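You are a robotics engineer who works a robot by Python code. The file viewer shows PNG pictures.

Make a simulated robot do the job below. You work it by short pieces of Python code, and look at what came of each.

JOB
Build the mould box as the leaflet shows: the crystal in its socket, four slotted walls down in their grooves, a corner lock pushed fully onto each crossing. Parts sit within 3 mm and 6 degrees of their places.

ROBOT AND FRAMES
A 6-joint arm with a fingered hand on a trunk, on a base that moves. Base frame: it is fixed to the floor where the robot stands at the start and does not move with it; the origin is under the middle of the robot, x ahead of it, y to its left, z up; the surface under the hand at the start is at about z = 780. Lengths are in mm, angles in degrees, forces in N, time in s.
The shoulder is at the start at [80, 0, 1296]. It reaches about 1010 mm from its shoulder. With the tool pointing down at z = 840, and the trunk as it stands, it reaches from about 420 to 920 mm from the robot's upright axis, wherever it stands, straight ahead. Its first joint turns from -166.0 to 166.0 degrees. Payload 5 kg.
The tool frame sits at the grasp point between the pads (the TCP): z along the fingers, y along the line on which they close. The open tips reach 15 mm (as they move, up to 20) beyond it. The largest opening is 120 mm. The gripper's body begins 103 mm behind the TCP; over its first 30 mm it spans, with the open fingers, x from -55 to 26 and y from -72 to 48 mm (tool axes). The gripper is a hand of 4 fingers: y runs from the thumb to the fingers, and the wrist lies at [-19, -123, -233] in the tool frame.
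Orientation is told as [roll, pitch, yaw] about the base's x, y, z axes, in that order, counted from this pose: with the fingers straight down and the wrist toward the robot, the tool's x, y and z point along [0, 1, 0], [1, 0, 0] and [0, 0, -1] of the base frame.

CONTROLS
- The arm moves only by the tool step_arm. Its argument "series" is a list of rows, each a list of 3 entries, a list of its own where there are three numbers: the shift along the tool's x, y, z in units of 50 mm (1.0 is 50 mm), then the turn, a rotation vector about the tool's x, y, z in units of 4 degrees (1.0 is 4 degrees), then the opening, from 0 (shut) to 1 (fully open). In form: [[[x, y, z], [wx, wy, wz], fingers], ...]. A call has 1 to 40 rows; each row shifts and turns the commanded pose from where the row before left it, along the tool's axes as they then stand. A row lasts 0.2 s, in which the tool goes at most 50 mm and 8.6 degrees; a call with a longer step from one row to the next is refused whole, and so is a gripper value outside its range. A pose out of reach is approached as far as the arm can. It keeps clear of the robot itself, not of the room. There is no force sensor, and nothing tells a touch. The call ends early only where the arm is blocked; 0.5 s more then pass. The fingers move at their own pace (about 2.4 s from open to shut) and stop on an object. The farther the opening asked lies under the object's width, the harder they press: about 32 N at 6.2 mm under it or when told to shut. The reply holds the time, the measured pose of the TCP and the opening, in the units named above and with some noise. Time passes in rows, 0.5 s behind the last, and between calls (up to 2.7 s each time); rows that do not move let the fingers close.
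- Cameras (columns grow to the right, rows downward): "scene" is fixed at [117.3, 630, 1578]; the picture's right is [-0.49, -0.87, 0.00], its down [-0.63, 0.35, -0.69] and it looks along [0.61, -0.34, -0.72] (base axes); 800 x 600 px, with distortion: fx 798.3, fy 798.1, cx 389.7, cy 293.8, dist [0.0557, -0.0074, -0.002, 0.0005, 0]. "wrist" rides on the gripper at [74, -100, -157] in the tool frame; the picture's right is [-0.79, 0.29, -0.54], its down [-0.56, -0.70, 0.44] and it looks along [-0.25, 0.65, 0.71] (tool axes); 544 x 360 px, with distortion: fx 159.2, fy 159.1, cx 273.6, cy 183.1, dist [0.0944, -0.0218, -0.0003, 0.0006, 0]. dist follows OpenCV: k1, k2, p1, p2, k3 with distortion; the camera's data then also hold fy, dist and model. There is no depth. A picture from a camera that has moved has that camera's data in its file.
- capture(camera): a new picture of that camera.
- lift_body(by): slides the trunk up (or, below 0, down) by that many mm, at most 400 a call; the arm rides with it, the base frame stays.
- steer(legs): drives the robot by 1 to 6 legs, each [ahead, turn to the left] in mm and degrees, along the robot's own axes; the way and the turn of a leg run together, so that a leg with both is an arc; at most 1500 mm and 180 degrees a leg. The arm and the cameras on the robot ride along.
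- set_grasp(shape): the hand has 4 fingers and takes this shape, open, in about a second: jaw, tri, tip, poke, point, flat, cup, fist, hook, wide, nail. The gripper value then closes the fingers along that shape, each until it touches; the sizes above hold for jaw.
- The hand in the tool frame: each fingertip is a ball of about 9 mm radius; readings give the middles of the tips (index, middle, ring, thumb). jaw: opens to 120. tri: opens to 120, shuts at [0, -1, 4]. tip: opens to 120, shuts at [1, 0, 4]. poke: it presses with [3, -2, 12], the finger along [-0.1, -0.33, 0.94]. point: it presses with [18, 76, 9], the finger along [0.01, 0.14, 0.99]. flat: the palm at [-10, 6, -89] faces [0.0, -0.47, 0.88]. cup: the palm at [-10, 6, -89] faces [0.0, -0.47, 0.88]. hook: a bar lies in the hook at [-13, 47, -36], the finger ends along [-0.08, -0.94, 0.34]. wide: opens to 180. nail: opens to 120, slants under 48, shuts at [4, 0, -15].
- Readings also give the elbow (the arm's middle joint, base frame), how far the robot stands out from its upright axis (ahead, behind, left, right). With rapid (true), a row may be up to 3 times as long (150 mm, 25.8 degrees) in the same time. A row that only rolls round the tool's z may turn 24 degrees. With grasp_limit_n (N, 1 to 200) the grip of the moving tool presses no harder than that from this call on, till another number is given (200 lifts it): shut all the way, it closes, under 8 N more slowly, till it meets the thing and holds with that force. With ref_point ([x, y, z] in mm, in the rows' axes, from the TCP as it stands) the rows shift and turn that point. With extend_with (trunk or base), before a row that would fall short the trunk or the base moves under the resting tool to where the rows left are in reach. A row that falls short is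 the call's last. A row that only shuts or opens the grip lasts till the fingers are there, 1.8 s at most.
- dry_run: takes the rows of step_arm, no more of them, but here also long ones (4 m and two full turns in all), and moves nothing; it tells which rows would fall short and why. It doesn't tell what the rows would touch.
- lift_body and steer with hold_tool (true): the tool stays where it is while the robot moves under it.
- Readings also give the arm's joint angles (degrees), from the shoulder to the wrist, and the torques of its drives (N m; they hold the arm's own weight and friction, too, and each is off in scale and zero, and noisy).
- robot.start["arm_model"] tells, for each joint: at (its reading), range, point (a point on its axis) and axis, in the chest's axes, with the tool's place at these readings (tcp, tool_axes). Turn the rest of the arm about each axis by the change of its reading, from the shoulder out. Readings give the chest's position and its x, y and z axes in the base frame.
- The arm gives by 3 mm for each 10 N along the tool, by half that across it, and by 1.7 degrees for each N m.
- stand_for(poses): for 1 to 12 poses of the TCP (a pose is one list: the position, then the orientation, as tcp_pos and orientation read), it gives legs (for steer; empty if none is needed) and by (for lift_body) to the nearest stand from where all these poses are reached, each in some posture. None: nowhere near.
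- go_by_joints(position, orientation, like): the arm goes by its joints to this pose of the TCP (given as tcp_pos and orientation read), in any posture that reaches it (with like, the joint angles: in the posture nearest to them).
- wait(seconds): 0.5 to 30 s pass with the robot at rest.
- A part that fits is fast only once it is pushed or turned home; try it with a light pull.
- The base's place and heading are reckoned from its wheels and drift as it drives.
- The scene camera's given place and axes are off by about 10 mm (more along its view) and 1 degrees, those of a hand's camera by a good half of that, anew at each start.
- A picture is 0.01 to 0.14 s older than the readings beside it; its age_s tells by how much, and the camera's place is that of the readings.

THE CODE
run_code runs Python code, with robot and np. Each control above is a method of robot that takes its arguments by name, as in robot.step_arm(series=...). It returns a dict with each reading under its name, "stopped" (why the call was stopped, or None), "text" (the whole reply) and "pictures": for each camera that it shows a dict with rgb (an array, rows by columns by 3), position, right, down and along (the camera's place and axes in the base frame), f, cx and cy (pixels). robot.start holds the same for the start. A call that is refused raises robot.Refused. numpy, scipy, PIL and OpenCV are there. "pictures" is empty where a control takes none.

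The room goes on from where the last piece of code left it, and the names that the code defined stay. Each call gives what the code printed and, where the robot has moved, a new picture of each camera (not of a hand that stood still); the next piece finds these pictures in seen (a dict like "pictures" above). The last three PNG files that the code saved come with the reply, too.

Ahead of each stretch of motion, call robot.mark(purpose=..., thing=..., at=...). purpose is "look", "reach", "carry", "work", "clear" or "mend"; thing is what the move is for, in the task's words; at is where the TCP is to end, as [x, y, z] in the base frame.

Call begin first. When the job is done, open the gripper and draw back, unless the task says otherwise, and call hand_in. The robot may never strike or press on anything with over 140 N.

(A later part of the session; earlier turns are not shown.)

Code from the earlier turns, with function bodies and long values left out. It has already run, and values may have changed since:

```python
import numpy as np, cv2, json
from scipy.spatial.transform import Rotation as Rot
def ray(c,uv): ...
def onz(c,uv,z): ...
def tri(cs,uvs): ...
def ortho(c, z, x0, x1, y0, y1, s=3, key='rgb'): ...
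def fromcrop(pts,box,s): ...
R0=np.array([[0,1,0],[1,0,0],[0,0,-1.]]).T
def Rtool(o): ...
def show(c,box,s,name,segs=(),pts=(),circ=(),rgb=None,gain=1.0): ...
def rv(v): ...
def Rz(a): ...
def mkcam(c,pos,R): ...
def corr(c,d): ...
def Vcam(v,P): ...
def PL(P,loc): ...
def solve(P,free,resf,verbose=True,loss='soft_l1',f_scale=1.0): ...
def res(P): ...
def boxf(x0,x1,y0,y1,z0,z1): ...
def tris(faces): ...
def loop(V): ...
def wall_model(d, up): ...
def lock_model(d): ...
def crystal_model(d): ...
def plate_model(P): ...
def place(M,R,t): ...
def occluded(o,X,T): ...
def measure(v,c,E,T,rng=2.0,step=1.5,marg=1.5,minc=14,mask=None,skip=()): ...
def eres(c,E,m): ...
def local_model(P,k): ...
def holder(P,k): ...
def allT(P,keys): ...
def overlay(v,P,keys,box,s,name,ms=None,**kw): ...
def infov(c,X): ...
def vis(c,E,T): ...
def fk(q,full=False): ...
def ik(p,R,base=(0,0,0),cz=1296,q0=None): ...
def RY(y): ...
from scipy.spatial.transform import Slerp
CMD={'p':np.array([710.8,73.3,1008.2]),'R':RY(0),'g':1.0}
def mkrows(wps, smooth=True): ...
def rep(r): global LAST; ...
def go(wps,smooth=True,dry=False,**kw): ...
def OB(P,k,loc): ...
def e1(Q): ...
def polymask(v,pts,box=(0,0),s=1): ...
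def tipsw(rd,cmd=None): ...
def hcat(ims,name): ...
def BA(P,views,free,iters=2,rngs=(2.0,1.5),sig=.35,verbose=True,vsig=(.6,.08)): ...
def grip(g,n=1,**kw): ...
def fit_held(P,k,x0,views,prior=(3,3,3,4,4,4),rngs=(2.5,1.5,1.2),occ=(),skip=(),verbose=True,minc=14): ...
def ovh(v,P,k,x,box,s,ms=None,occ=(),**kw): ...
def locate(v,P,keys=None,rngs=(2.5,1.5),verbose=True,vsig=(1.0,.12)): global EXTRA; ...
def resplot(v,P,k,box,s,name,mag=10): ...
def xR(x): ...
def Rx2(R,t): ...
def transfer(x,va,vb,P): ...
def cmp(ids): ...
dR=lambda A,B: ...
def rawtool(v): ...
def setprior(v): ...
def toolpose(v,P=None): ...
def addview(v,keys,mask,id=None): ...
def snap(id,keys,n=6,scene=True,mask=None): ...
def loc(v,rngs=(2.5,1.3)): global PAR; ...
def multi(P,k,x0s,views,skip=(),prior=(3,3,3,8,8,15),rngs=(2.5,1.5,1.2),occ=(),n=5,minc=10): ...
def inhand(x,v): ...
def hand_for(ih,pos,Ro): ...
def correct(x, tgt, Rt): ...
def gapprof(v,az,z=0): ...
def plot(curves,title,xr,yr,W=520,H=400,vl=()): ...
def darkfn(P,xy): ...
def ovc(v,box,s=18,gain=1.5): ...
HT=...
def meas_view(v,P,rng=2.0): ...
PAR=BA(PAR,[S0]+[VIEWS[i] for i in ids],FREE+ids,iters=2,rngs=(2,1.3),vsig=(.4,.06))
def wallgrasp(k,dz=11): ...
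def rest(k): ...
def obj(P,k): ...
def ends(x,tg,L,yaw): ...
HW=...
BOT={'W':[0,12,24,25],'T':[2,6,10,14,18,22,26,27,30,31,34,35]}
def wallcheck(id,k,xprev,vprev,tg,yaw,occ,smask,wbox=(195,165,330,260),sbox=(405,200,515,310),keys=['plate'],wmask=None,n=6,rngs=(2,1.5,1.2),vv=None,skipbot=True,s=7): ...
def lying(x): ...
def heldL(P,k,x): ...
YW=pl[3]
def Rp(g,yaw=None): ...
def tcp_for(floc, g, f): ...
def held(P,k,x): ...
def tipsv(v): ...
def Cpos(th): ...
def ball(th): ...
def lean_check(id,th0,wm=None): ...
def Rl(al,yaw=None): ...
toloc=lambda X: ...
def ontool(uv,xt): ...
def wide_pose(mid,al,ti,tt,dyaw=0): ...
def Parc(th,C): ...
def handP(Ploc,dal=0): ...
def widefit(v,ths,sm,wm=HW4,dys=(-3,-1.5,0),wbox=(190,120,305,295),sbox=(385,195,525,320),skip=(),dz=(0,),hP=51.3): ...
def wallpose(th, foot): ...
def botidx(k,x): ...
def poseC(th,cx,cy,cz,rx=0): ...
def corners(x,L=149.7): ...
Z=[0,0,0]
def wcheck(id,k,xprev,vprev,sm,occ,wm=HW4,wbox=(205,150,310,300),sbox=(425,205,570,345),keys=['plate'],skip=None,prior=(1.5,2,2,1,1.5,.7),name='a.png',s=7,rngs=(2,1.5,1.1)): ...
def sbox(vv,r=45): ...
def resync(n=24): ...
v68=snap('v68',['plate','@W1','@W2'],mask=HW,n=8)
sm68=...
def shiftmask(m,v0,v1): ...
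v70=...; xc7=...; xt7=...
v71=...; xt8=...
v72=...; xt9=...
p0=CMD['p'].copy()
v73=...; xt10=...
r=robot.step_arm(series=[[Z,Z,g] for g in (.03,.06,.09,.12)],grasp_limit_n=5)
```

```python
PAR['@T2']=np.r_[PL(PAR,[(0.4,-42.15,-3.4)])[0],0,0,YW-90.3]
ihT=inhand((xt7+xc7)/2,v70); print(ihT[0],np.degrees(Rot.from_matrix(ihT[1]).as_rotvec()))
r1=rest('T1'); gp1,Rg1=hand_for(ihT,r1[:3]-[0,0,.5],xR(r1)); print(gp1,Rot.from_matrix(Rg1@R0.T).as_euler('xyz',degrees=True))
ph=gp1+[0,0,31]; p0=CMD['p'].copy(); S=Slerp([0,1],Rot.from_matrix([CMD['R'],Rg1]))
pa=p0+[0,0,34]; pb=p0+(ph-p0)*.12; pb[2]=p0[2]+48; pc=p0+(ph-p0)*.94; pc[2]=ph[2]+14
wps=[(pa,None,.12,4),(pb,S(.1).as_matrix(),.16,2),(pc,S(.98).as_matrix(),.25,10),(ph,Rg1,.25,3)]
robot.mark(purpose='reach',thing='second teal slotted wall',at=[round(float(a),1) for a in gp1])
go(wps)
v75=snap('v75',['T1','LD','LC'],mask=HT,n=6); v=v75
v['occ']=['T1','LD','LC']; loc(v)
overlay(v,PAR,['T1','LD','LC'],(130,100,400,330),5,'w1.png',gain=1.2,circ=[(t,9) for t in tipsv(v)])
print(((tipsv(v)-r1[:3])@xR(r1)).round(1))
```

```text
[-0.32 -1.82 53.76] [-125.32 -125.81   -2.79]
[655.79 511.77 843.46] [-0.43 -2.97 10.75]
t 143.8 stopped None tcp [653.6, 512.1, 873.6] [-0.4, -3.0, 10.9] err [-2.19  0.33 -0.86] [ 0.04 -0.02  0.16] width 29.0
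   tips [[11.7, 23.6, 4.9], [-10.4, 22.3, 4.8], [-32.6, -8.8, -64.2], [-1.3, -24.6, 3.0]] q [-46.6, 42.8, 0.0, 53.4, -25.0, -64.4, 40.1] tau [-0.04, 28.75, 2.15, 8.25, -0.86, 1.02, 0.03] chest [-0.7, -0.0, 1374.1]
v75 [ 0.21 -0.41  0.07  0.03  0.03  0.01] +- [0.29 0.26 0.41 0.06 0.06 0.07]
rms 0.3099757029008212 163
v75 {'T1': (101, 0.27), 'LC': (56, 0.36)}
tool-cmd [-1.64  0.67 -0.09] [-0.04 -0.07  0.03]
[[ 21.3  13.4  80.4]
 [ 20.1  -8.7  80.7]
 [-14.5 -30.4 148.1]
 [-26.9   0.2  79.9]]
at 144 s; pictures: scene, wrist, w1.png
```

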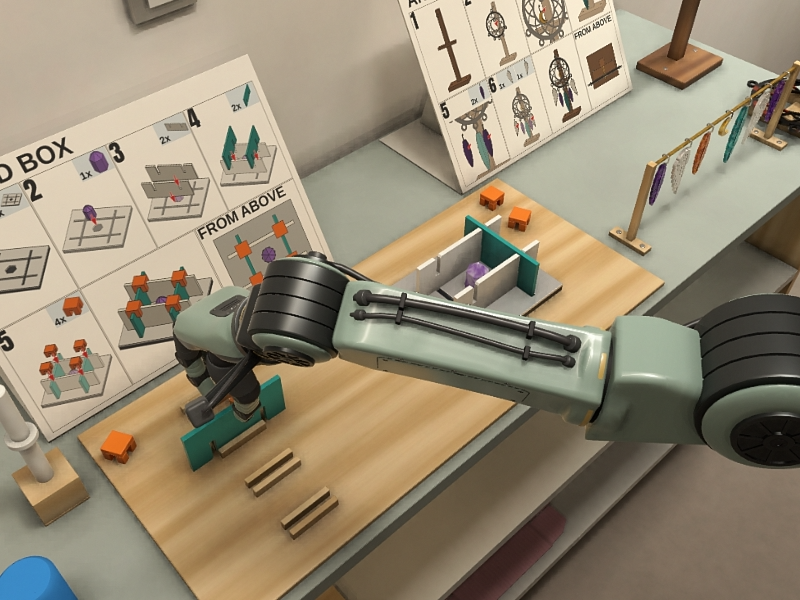

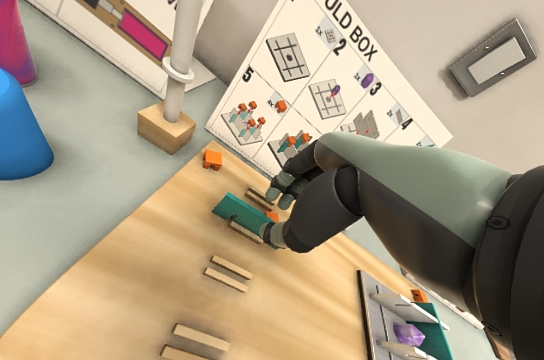

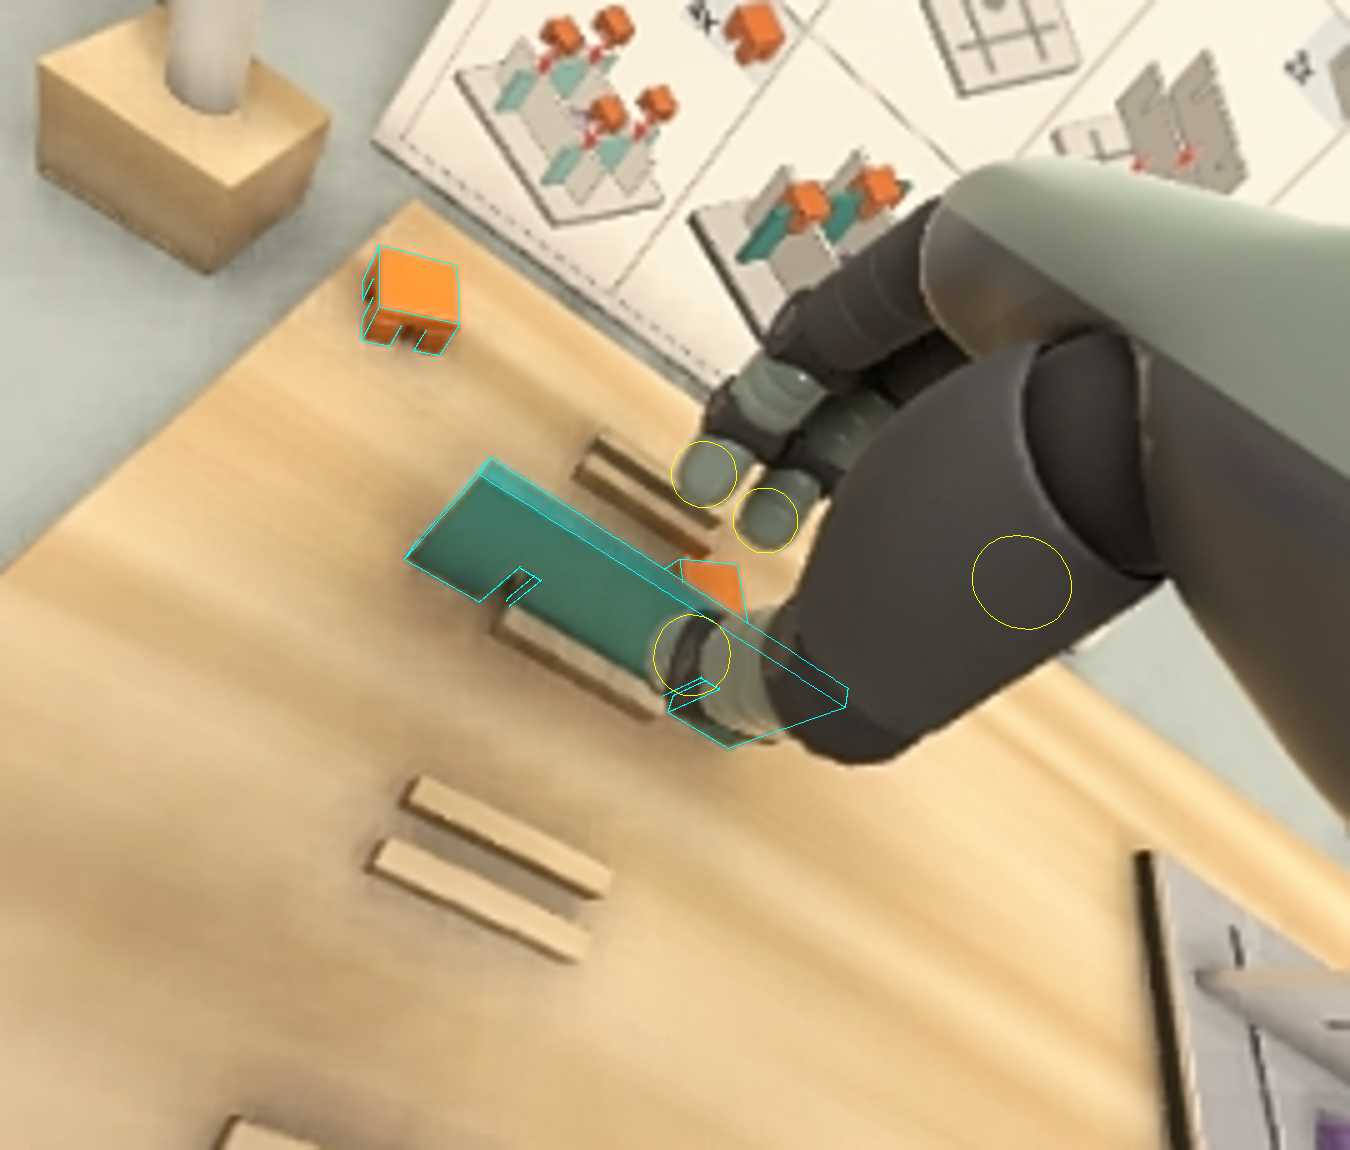

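```python
g2=gp1+[1.5,-.5,-.3]
go([(g2,Rg1,.15,4),(g2,Rg1,0,1),(g2,Rg1,0,4)],grasp_limit_n=20)
v76=snap('v76',['LC'],mask=HW,n=6); v=v76
v['occ']=['T1','LD','LC']; loc(v)
x,ms=fit_held(PAR,'T1',r1,[(v,HW)],prior=(1,1,.5,.5,2,1),minc=8,rngs=(2,1.5,1.1),skip=BOT['T']); print(x-r1,'tips',((tipsv(v)-x[:3])@xR(x)).round(1).tolist())
xu1=x
tgB=PL(PAR,[(0.1,42.1,0)])[0]; RTB=Rz(YW+90)
pf,_=correct(xu1,tgB+[0,0,-3.5],RTB)
robot.mark(purpose='carry',thing='second teal slotted wall',at=[round(float(a),1) for a in pf])
go([(CMD['p']+[0,0,13],None,0,3)])
v77=snap('v77',['LC'],mask=HW,n=6); v=v77
v['occ']=['T1','LD','LC']; loc(v); x0=transfer(xu1,v76,v,PAR)
x,ms=fit_held(PAR,'T1',x0,[(v,HW)],prior=(1.5,1.5,3,1,2,1),minc=8,rngs=(3,2,1.1)); print(x0,x-x0,'tips',((tipsv(v)-x[:3])@xR(x)).round(1).tolist())
xu2=x
hcat([ovh(v,PAR,'T1',x,(200,160,330,260),7,ms[0],gain=1.3),ovh(v['S'],PAR,'T1',x,(165,355,305,480),7)],'b.png')
```

```text
t 146.3 stopped None tcp [657.0, 511.9, 844.4] [-0.4, -3.0, 10.9] err [-0.29  0.63  1.24] [ 0.04 -0.02  0.16] width 1.7
   tips [[11.9, 9.5, 3.7], [-10.2, 9.6, 4.4], [-32.6, -7.6, -70.8], [-0.5, -10.6, 3.3]] q [-46.4, 43.2, 0.0, 47.5, -26.2, -59.4, 42.6] tau [-0.08, 29.73, 2.38, 8.36, -0.9, 0.94, 0.03] chest [-0.8, -0.2, 1374.1]
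v76 [ 0.25  0.04  0.08 -0.01  0.03  0.  ] +- [0.32 0.31 0.43 0.06 0.06 0.07]
rms 0.3210116022024583 68
v76 {'LC': (62, 0.32)}
tool-cmd [-1.28 -0.2   0.39] [-0.02 -0.03  0.05]
x [657.36 511.5  790.16   0.34  -1.69  10.45] +- [0.48 0.18 0.47 0.29 0.58 0.27]
rms 0.39725612409807454 171
[(165, 0.27)]
[ 0.47  0.26 -0.03  0.34 -1.69 -0.06] tips [[9.7, 12.0, 49.8], [9.9, -10.1, 49.4], [-8.8, -31.5, 124.5], [-10.3, -0.5, 49.9]]
t 147.4 stopped None tcp [655.9, 510.9, 857.5] [-0.3, -3.0, 10.9] err [-1.39 -0.37  1.34] [ 0.13 -0.    0.16] width 1.3
   tips [[11.3, 9.3, 4.5], [-10.2, 9.6, 4.4], [-32.6, -6.1, -76.5], [-0.5, -10.6, 3.3]] q [-46.3, 43.1, 0.0, 49.7, -25.6, -61.3, 41.4] tau [-0.09, 30.17, 2.35, 8.15, -0.86, 1.03, -0.05] chest [-0.7, -0.0, 1374.1]
v77 [ 0.08 -0.5  -0.06  0.06  0.01  0.02] +- [0.33 0.32 0.43 0.06 0.06 0.07]
rms 0.35611891881835417 67
v77 {'LC': (61, 0.32)}
tool-cmd [-0.77 -0.14  0.55] [-0.06 -0.09  0.02]
x [657.34 512.36 798.9    1.82   1.31   9.84] +- [0.41 0.19 0.75 0.29 0.28 0.28]
rms 0.587185782102371 246
[(240, 0.43)]
[657.92 511.52 803.32   0.29  -1.74  10.42] [-0.58  0.84 -4.42  1.53  3.05 -0.58] tips [[7.1, 12.0, 53.5], [7.7, -9.4, 54.5], [-13.7, -28.9, 134.9], [-12.6, -0.1, 53.7]]
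at 147 s; pictures: scene, wrist, b.png
```

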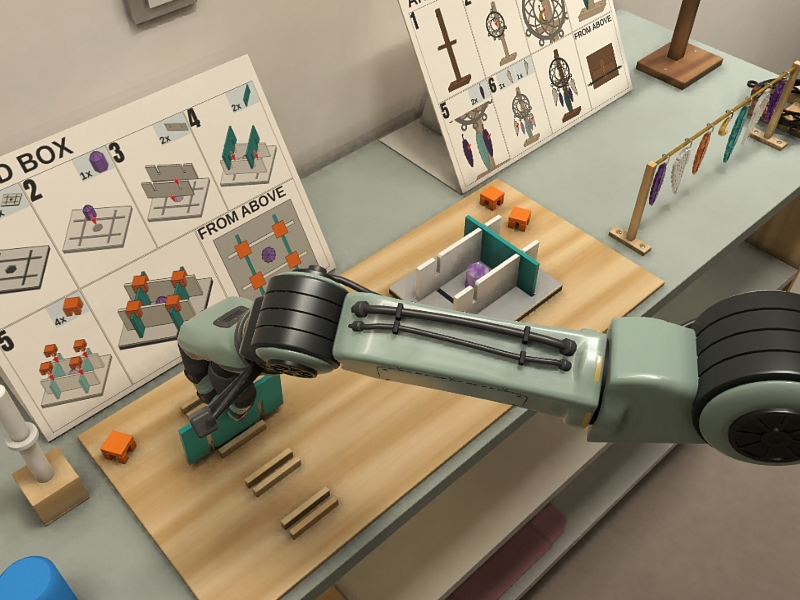

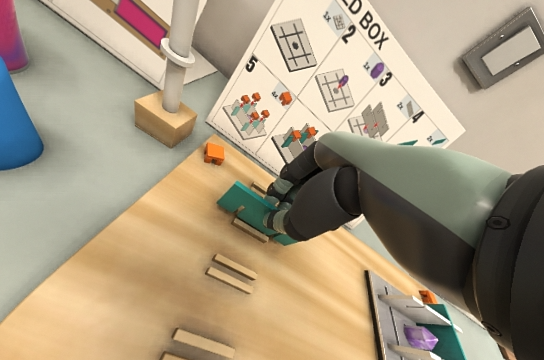

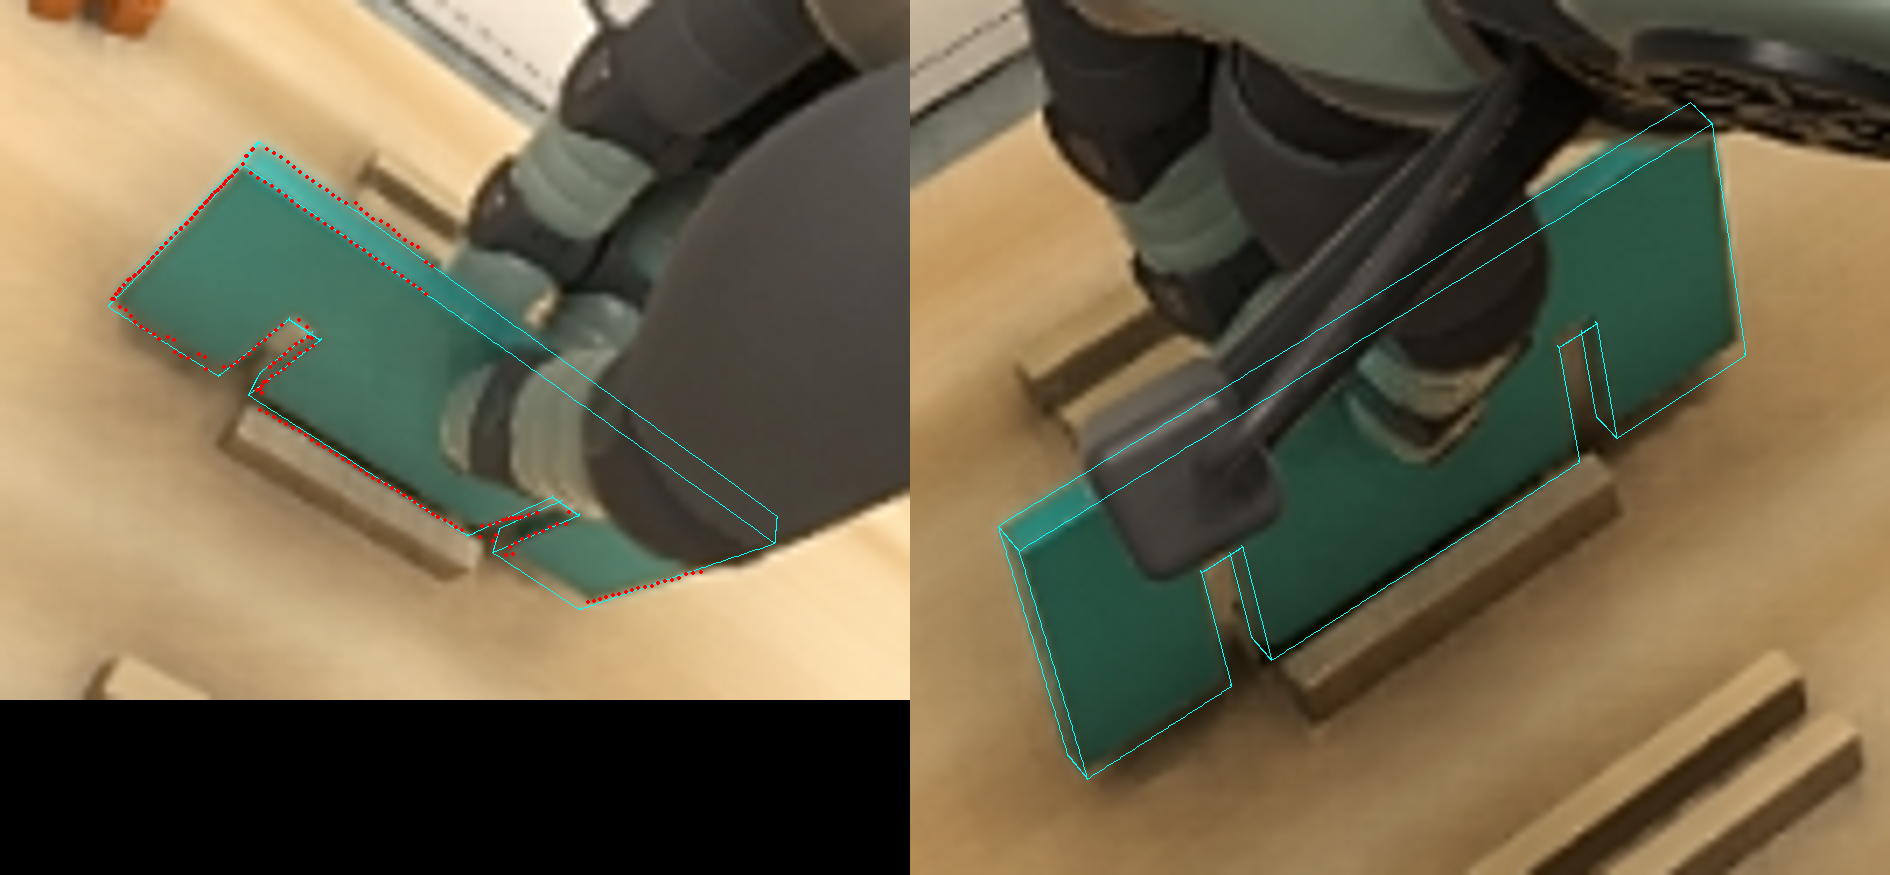

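```python
sm77=polymask(v['S'],[(100,0),(130,130),(200,230),(230,310),(290,350),(170,420),(170,490),(240,590),(300,580),(380,520),(380,470),(440,410),(480,470),(530,480),(630,350),(650,250),(630,180),(680,140),(979,170),(979,0)],(165,355),7)
x,ms=fit_held(PAR,'T1',x0,[(v,HW),(v['S'],sm77)],prior=(1.5,1.5,3,1,2,1),minc=8,rngs=(2,1.5,1.1),skip=BOT['T']); print(x0,x-x0,'tips',((tipsv(v)-x[:3])@xR(x)).round(1).tolist())
xu2=x
hcat([ovh(v,PAR,'T1',x,(200,160,330,260),7,ms[0],gain=1.3),ovh(v['S'],PAR,'T1',x,(165,355,305,480),7,ms[1])],'b.png')
hcat([show(vv,(200,160,330,260),7,None,gain=1.3) for vv in (v76,v77)],'a.png')
```

```text
x [657.89 512.57 802.94   1.28  -1.71  10.18] +- [0.45 0.14 0.63 0.2  0.51 0.16]
rms 0.4301519051415255 386
[(171, 0.37), (209, 0.24)]
[657.92 511.52 803.32   0.29  -1.74  10.42] [-0.04  1.05 -0.37  1.    0.04 -0.24] tips [[9.3, 11.3, 49.2], [9.8, -10.2, 49.9], [-7.5, -30.3, 131.1], [-10.5, -0.7, 50.3]]
at 147 s; pictures: b.png, a.png
```

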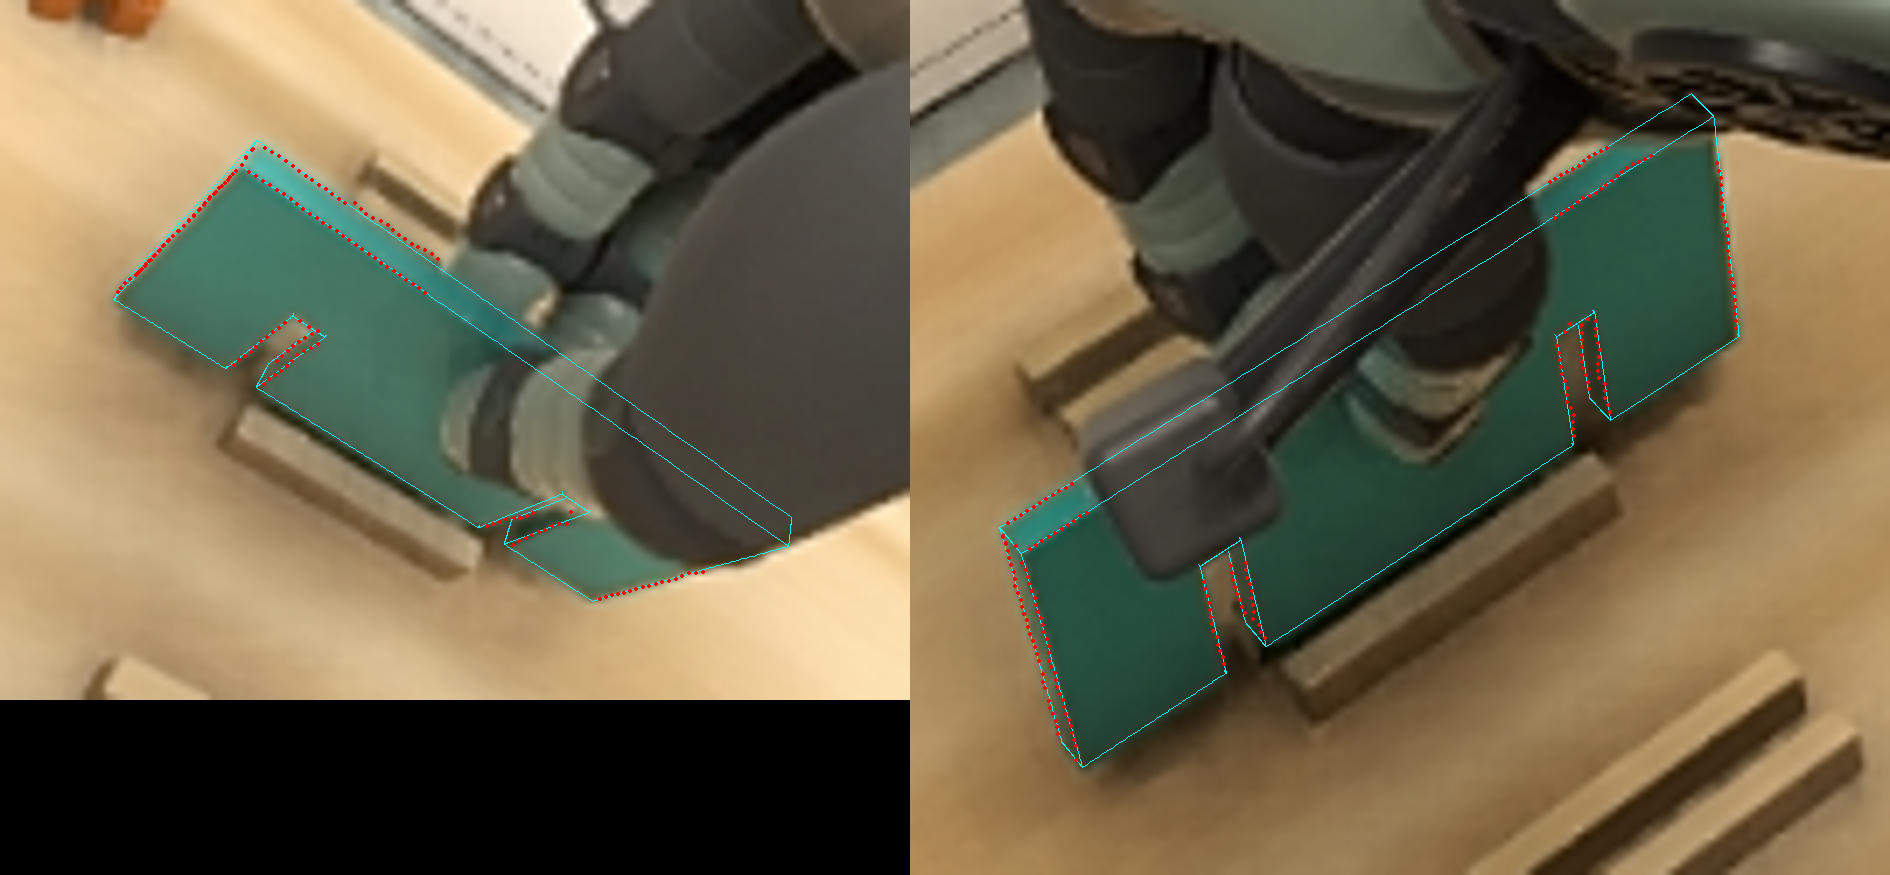

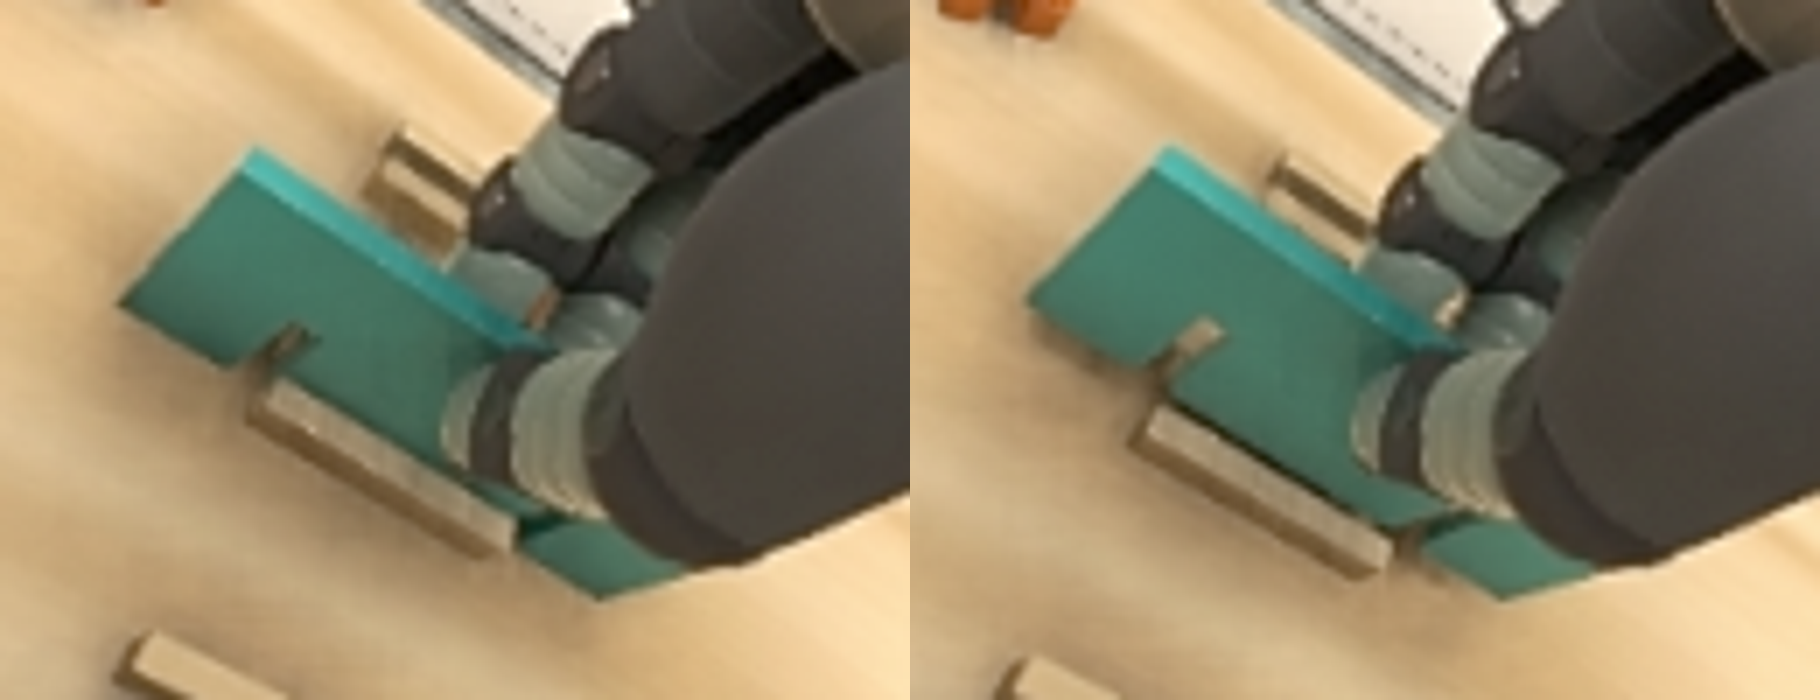

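```python
off=toolpose(v77)[0]-CMD['p']
ph,Rh=correct(xu2,tgB+[0,0,55.7+11],RTB); ph=ph+off*.6
p0=CMD['p'].copy(); S=Slerp([0,1],Rot.from_matrix([CMD['R'],Rh]))
pa=p0+[0,0,20]; pb=p0+(ph-p0)*.1; pb[2]=p0[2]+48; pc=p0+(ph-p0)*.4; pc[2]=ph[2]+8; pd=p0+(ph-p0)*.96; pd[2]=ph[2]+6
wps=[(pa,None,0,2),(pb,S(.1).as_matrix(),0,3),(pc,S(.42).as_matrix(),0,5),(pd,S(.99).as_matrix(),0,9),(ph,Rh,0,3)]
print(ik(pd,Rh,cz=1374,q0=[-7,45,0,60,40,-100,-80]))
rows=mkrows(wps)[0]; t=robot.dry_run(series=rows)['text']; print(t); assert 'every row is in reach' in t
go(wps)
v78=snap('v78',['plate','@W1','@W2','@T2'],mask=HW,n=8); v=v78
PAR['@T1']=transfer(xu2,v77,v,PAR); v['occ']=['plate','CS','@W1','@W2','@T2','@T1']; loc(v); x0=transfer(xu2,v77,v,PAR); PAR['@T1']=x0
print('carried',toloc(x0[:3]),x0[3:])
overlay(v,PAR,['plate','@W1','@W2','@T2','@T1'],(120,140,340,340),6,'w2.png',gain=1.2)
overlay(v['S'],PAR,['plate','@W1','@W2','@T2','@T1'],(385,140,585,360),6,'s2.png',gain=1.2);
```

```text
(array([  -7.31,   45.15,    0.  ,   59.1 ,   39.3 , -102.07,  -84.96]), np.float64(5.898261320657505e-11))
every row is in reach
fingertips at the last pose, as now bent (base frame): [[680.0, 201.0, 920.0], [702.0, 205.0, 920.0], [724.0, 192.0, 1002.0], [695.0, 184.0, 921.0]]
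t 152.3 stopped None tcp [691.2, 193.5, 923.7] [-1.6, -1.5, 100.9] err [-2.88 -0.34 -0.15] [ 0.23  0.14 -0.11] width 1.9
   tips [[11.3, 9.3, 4.5], [-11.2, 7.5, 4.3], [-35.1, -5.2, -78.1], [-0.5, -10.6, 3.3]] q [-6.2, 44.6, 0.0, 59.2, 39.4, -102.2, -86.1] tau [-0.18, 27.96, 2.15, 6.25, 1.14, 0.14, 0.05] chest [-0.6, -0.2, 1374.1]
v78 [-0.11  0.08 -0.18  0.08  0.16 -0.07] +- [0.22 0.2  0.18 0.04 0.04 0.04]
rms 0.35925199653125395 945
v78 {'plate': (482, 0.22), '@W1': (141, 0.39), '@W2': (154, 0.33), '@T2': (162, 0.35)}
tool-cmd [-1.78  0.01  1.25] [ 0.29 -0.12 -0.14]
carried [[-2.02 43.36 67.71]] [ -0.09  -0.19 100.24]
at 152 s; pictures: scene, wrist, w2.png, s2.png
```

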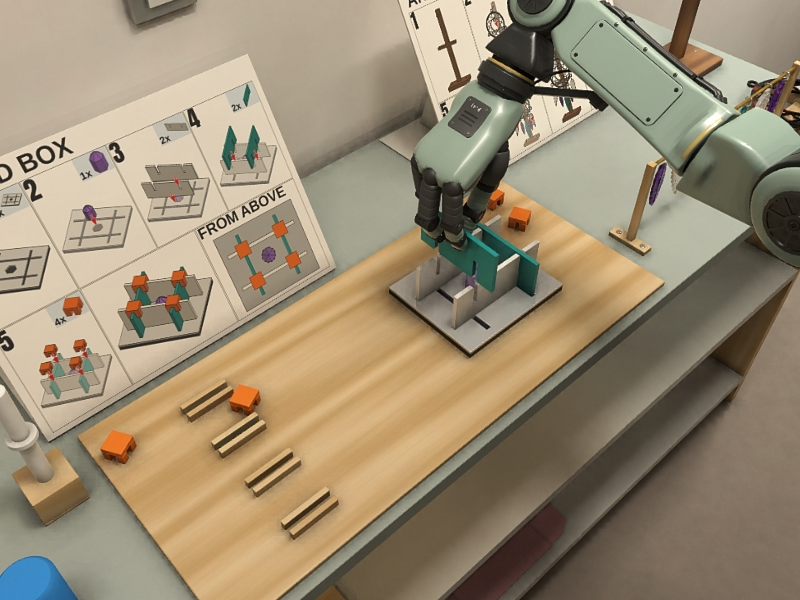

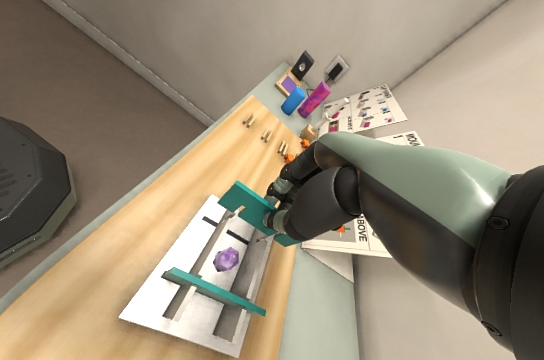

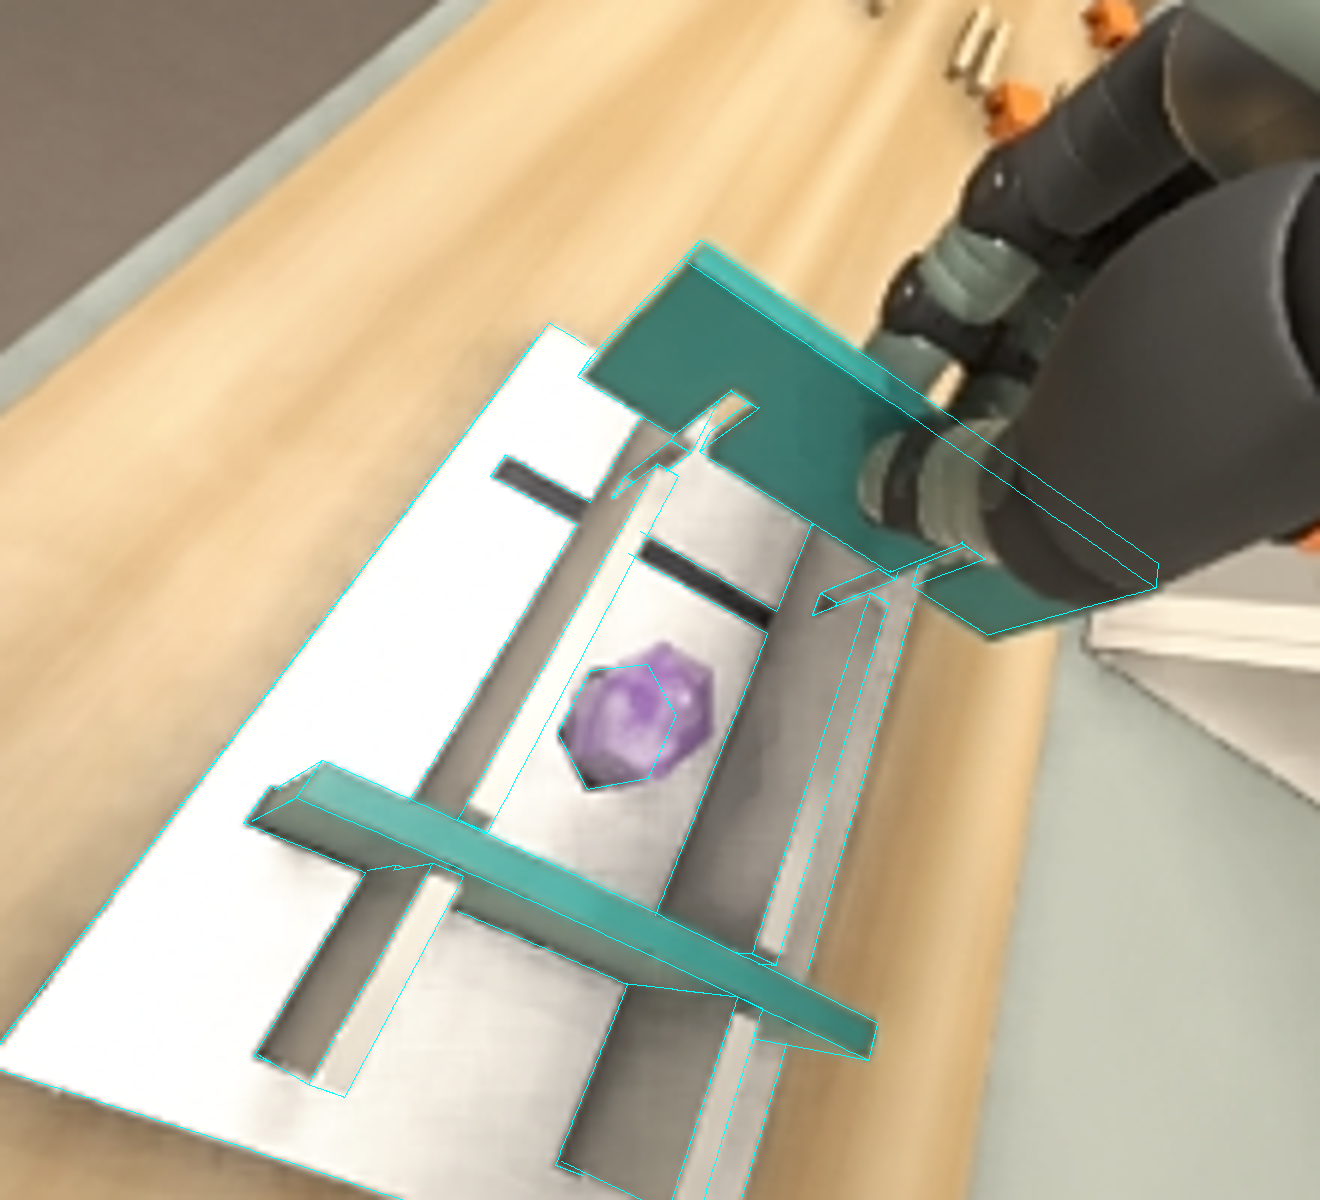

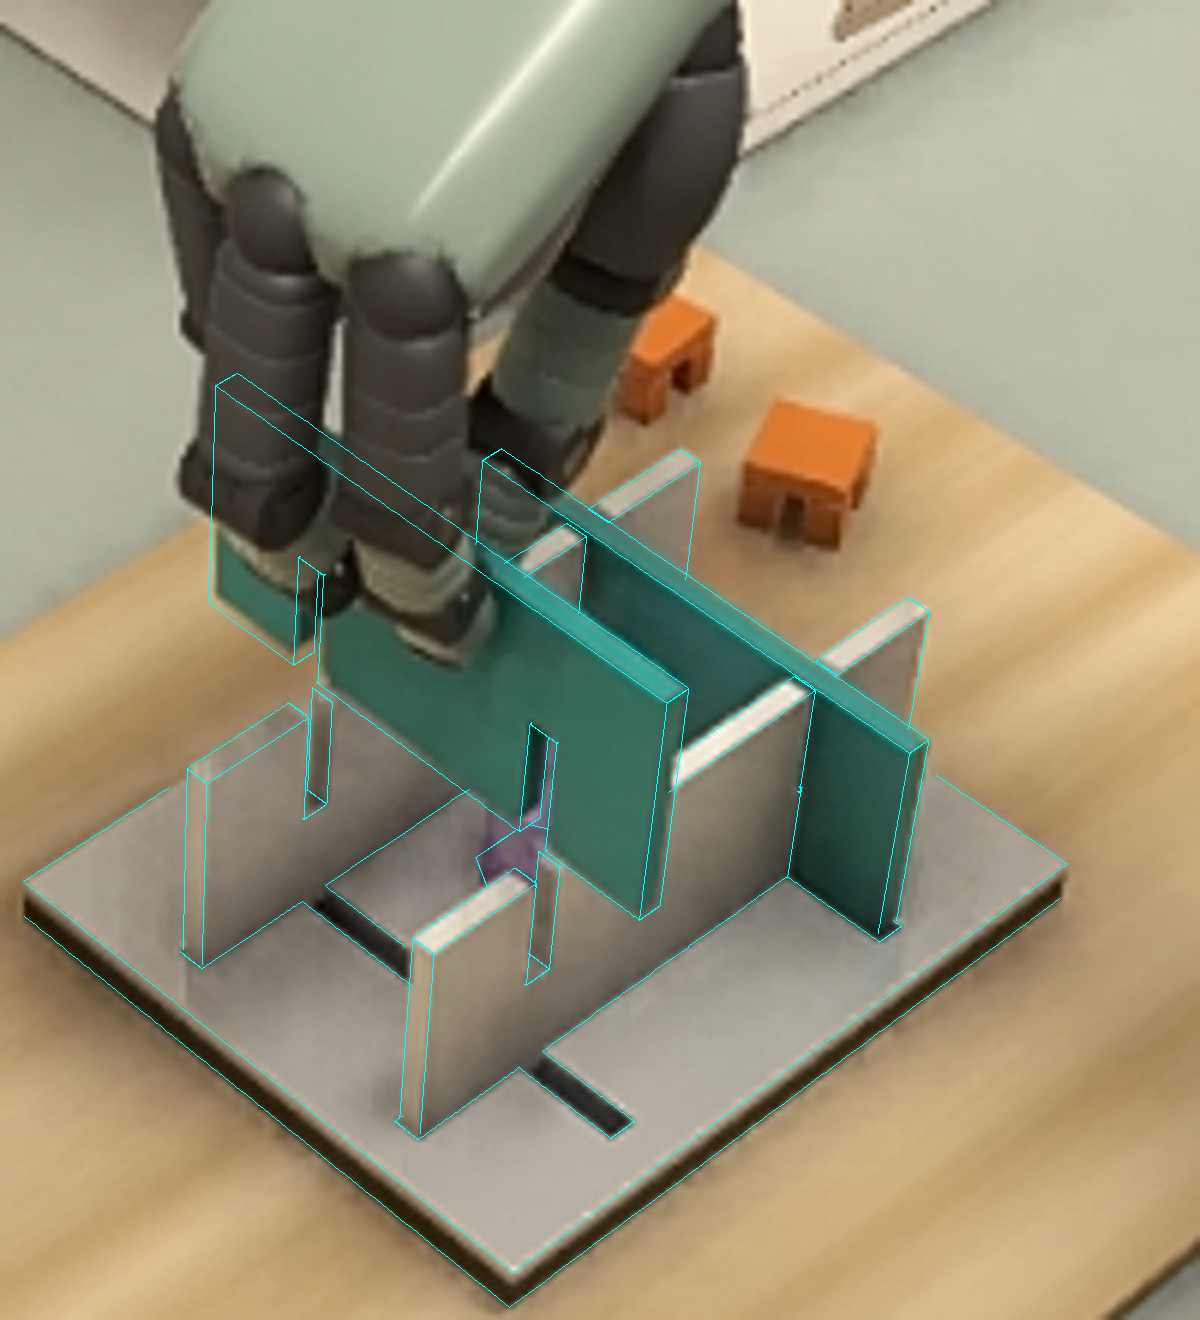

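```python
import inspect
S=v78['S']
sm78=polymask(S,[(230,0),(150,110),(175,340),(200,420),(172,490),(230,560),(300,610),(350,625),(430,670),(485,670),(505,600),(490,550),(555,530),(610,440),(660,310),(750,160),(750,0)],(385,140),6)
occ=['CS','@W1','@W2','@T2']
x,ms=fit_held(PAR,'T1',x0,[(v78,HW),(S,sm78)],prior=(1.5,1.5,2,1,1.5,.7),occ=occ,minc=8,rngs=(2,1.5,1.1),skip=BOT['T'])
print('fit',toloc(x[:3]),x[3:],'tips',((tipsv(v78)-x[:3])@xR(x)).round(1).tolist())
print(corners(x,2*PAR['td'][0]))
hcat([ovh(v78,PAR,'T1',x,(205,170,325,270),8,ms[0],gain=1.3,occ=occ),ovh(S,PAR,'T1',x,(385,180,530,320),6,ms[1],occ=occ)],'a.png')
hcat([show(v78,(205,170,325,270),8,None,gain=1.3),show(S,(385,180,530,320),6,None)],'ba.png')
x78=x
print(PAR['td'],PAR['wd'])
```

```text
x [693.05 193.39 871.88  -0.33  -0.06  99.2 ] +- [0.12 0.13 0.17 0.19 0.19 0.11]
rms 0.3543598499918002 382
[(174, 0.22), (202, 0.25)]
fit [[-1.49 42.61 68.29]] [-0.33 -0.06 99.2 ] tips [[9.7, 11.8, 48.7], [8.6, -10.7, 49.4], [-5.6, -32.8, 132.1], [-9.9, -0.5, 49.7]]
[[-63.89  40.92  67.93]
 [-63.76  46.92  67.94]
 [ 60.79  38.3   68.64]
 [ 60.91  44.3   68.65]]
[62.35 59.31  2.97 32.87  3.65 30.11] [74.87 59.57  2.99 42.08  3.44 30.32]
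at 152 s; pictures: a.png, ba.png
```

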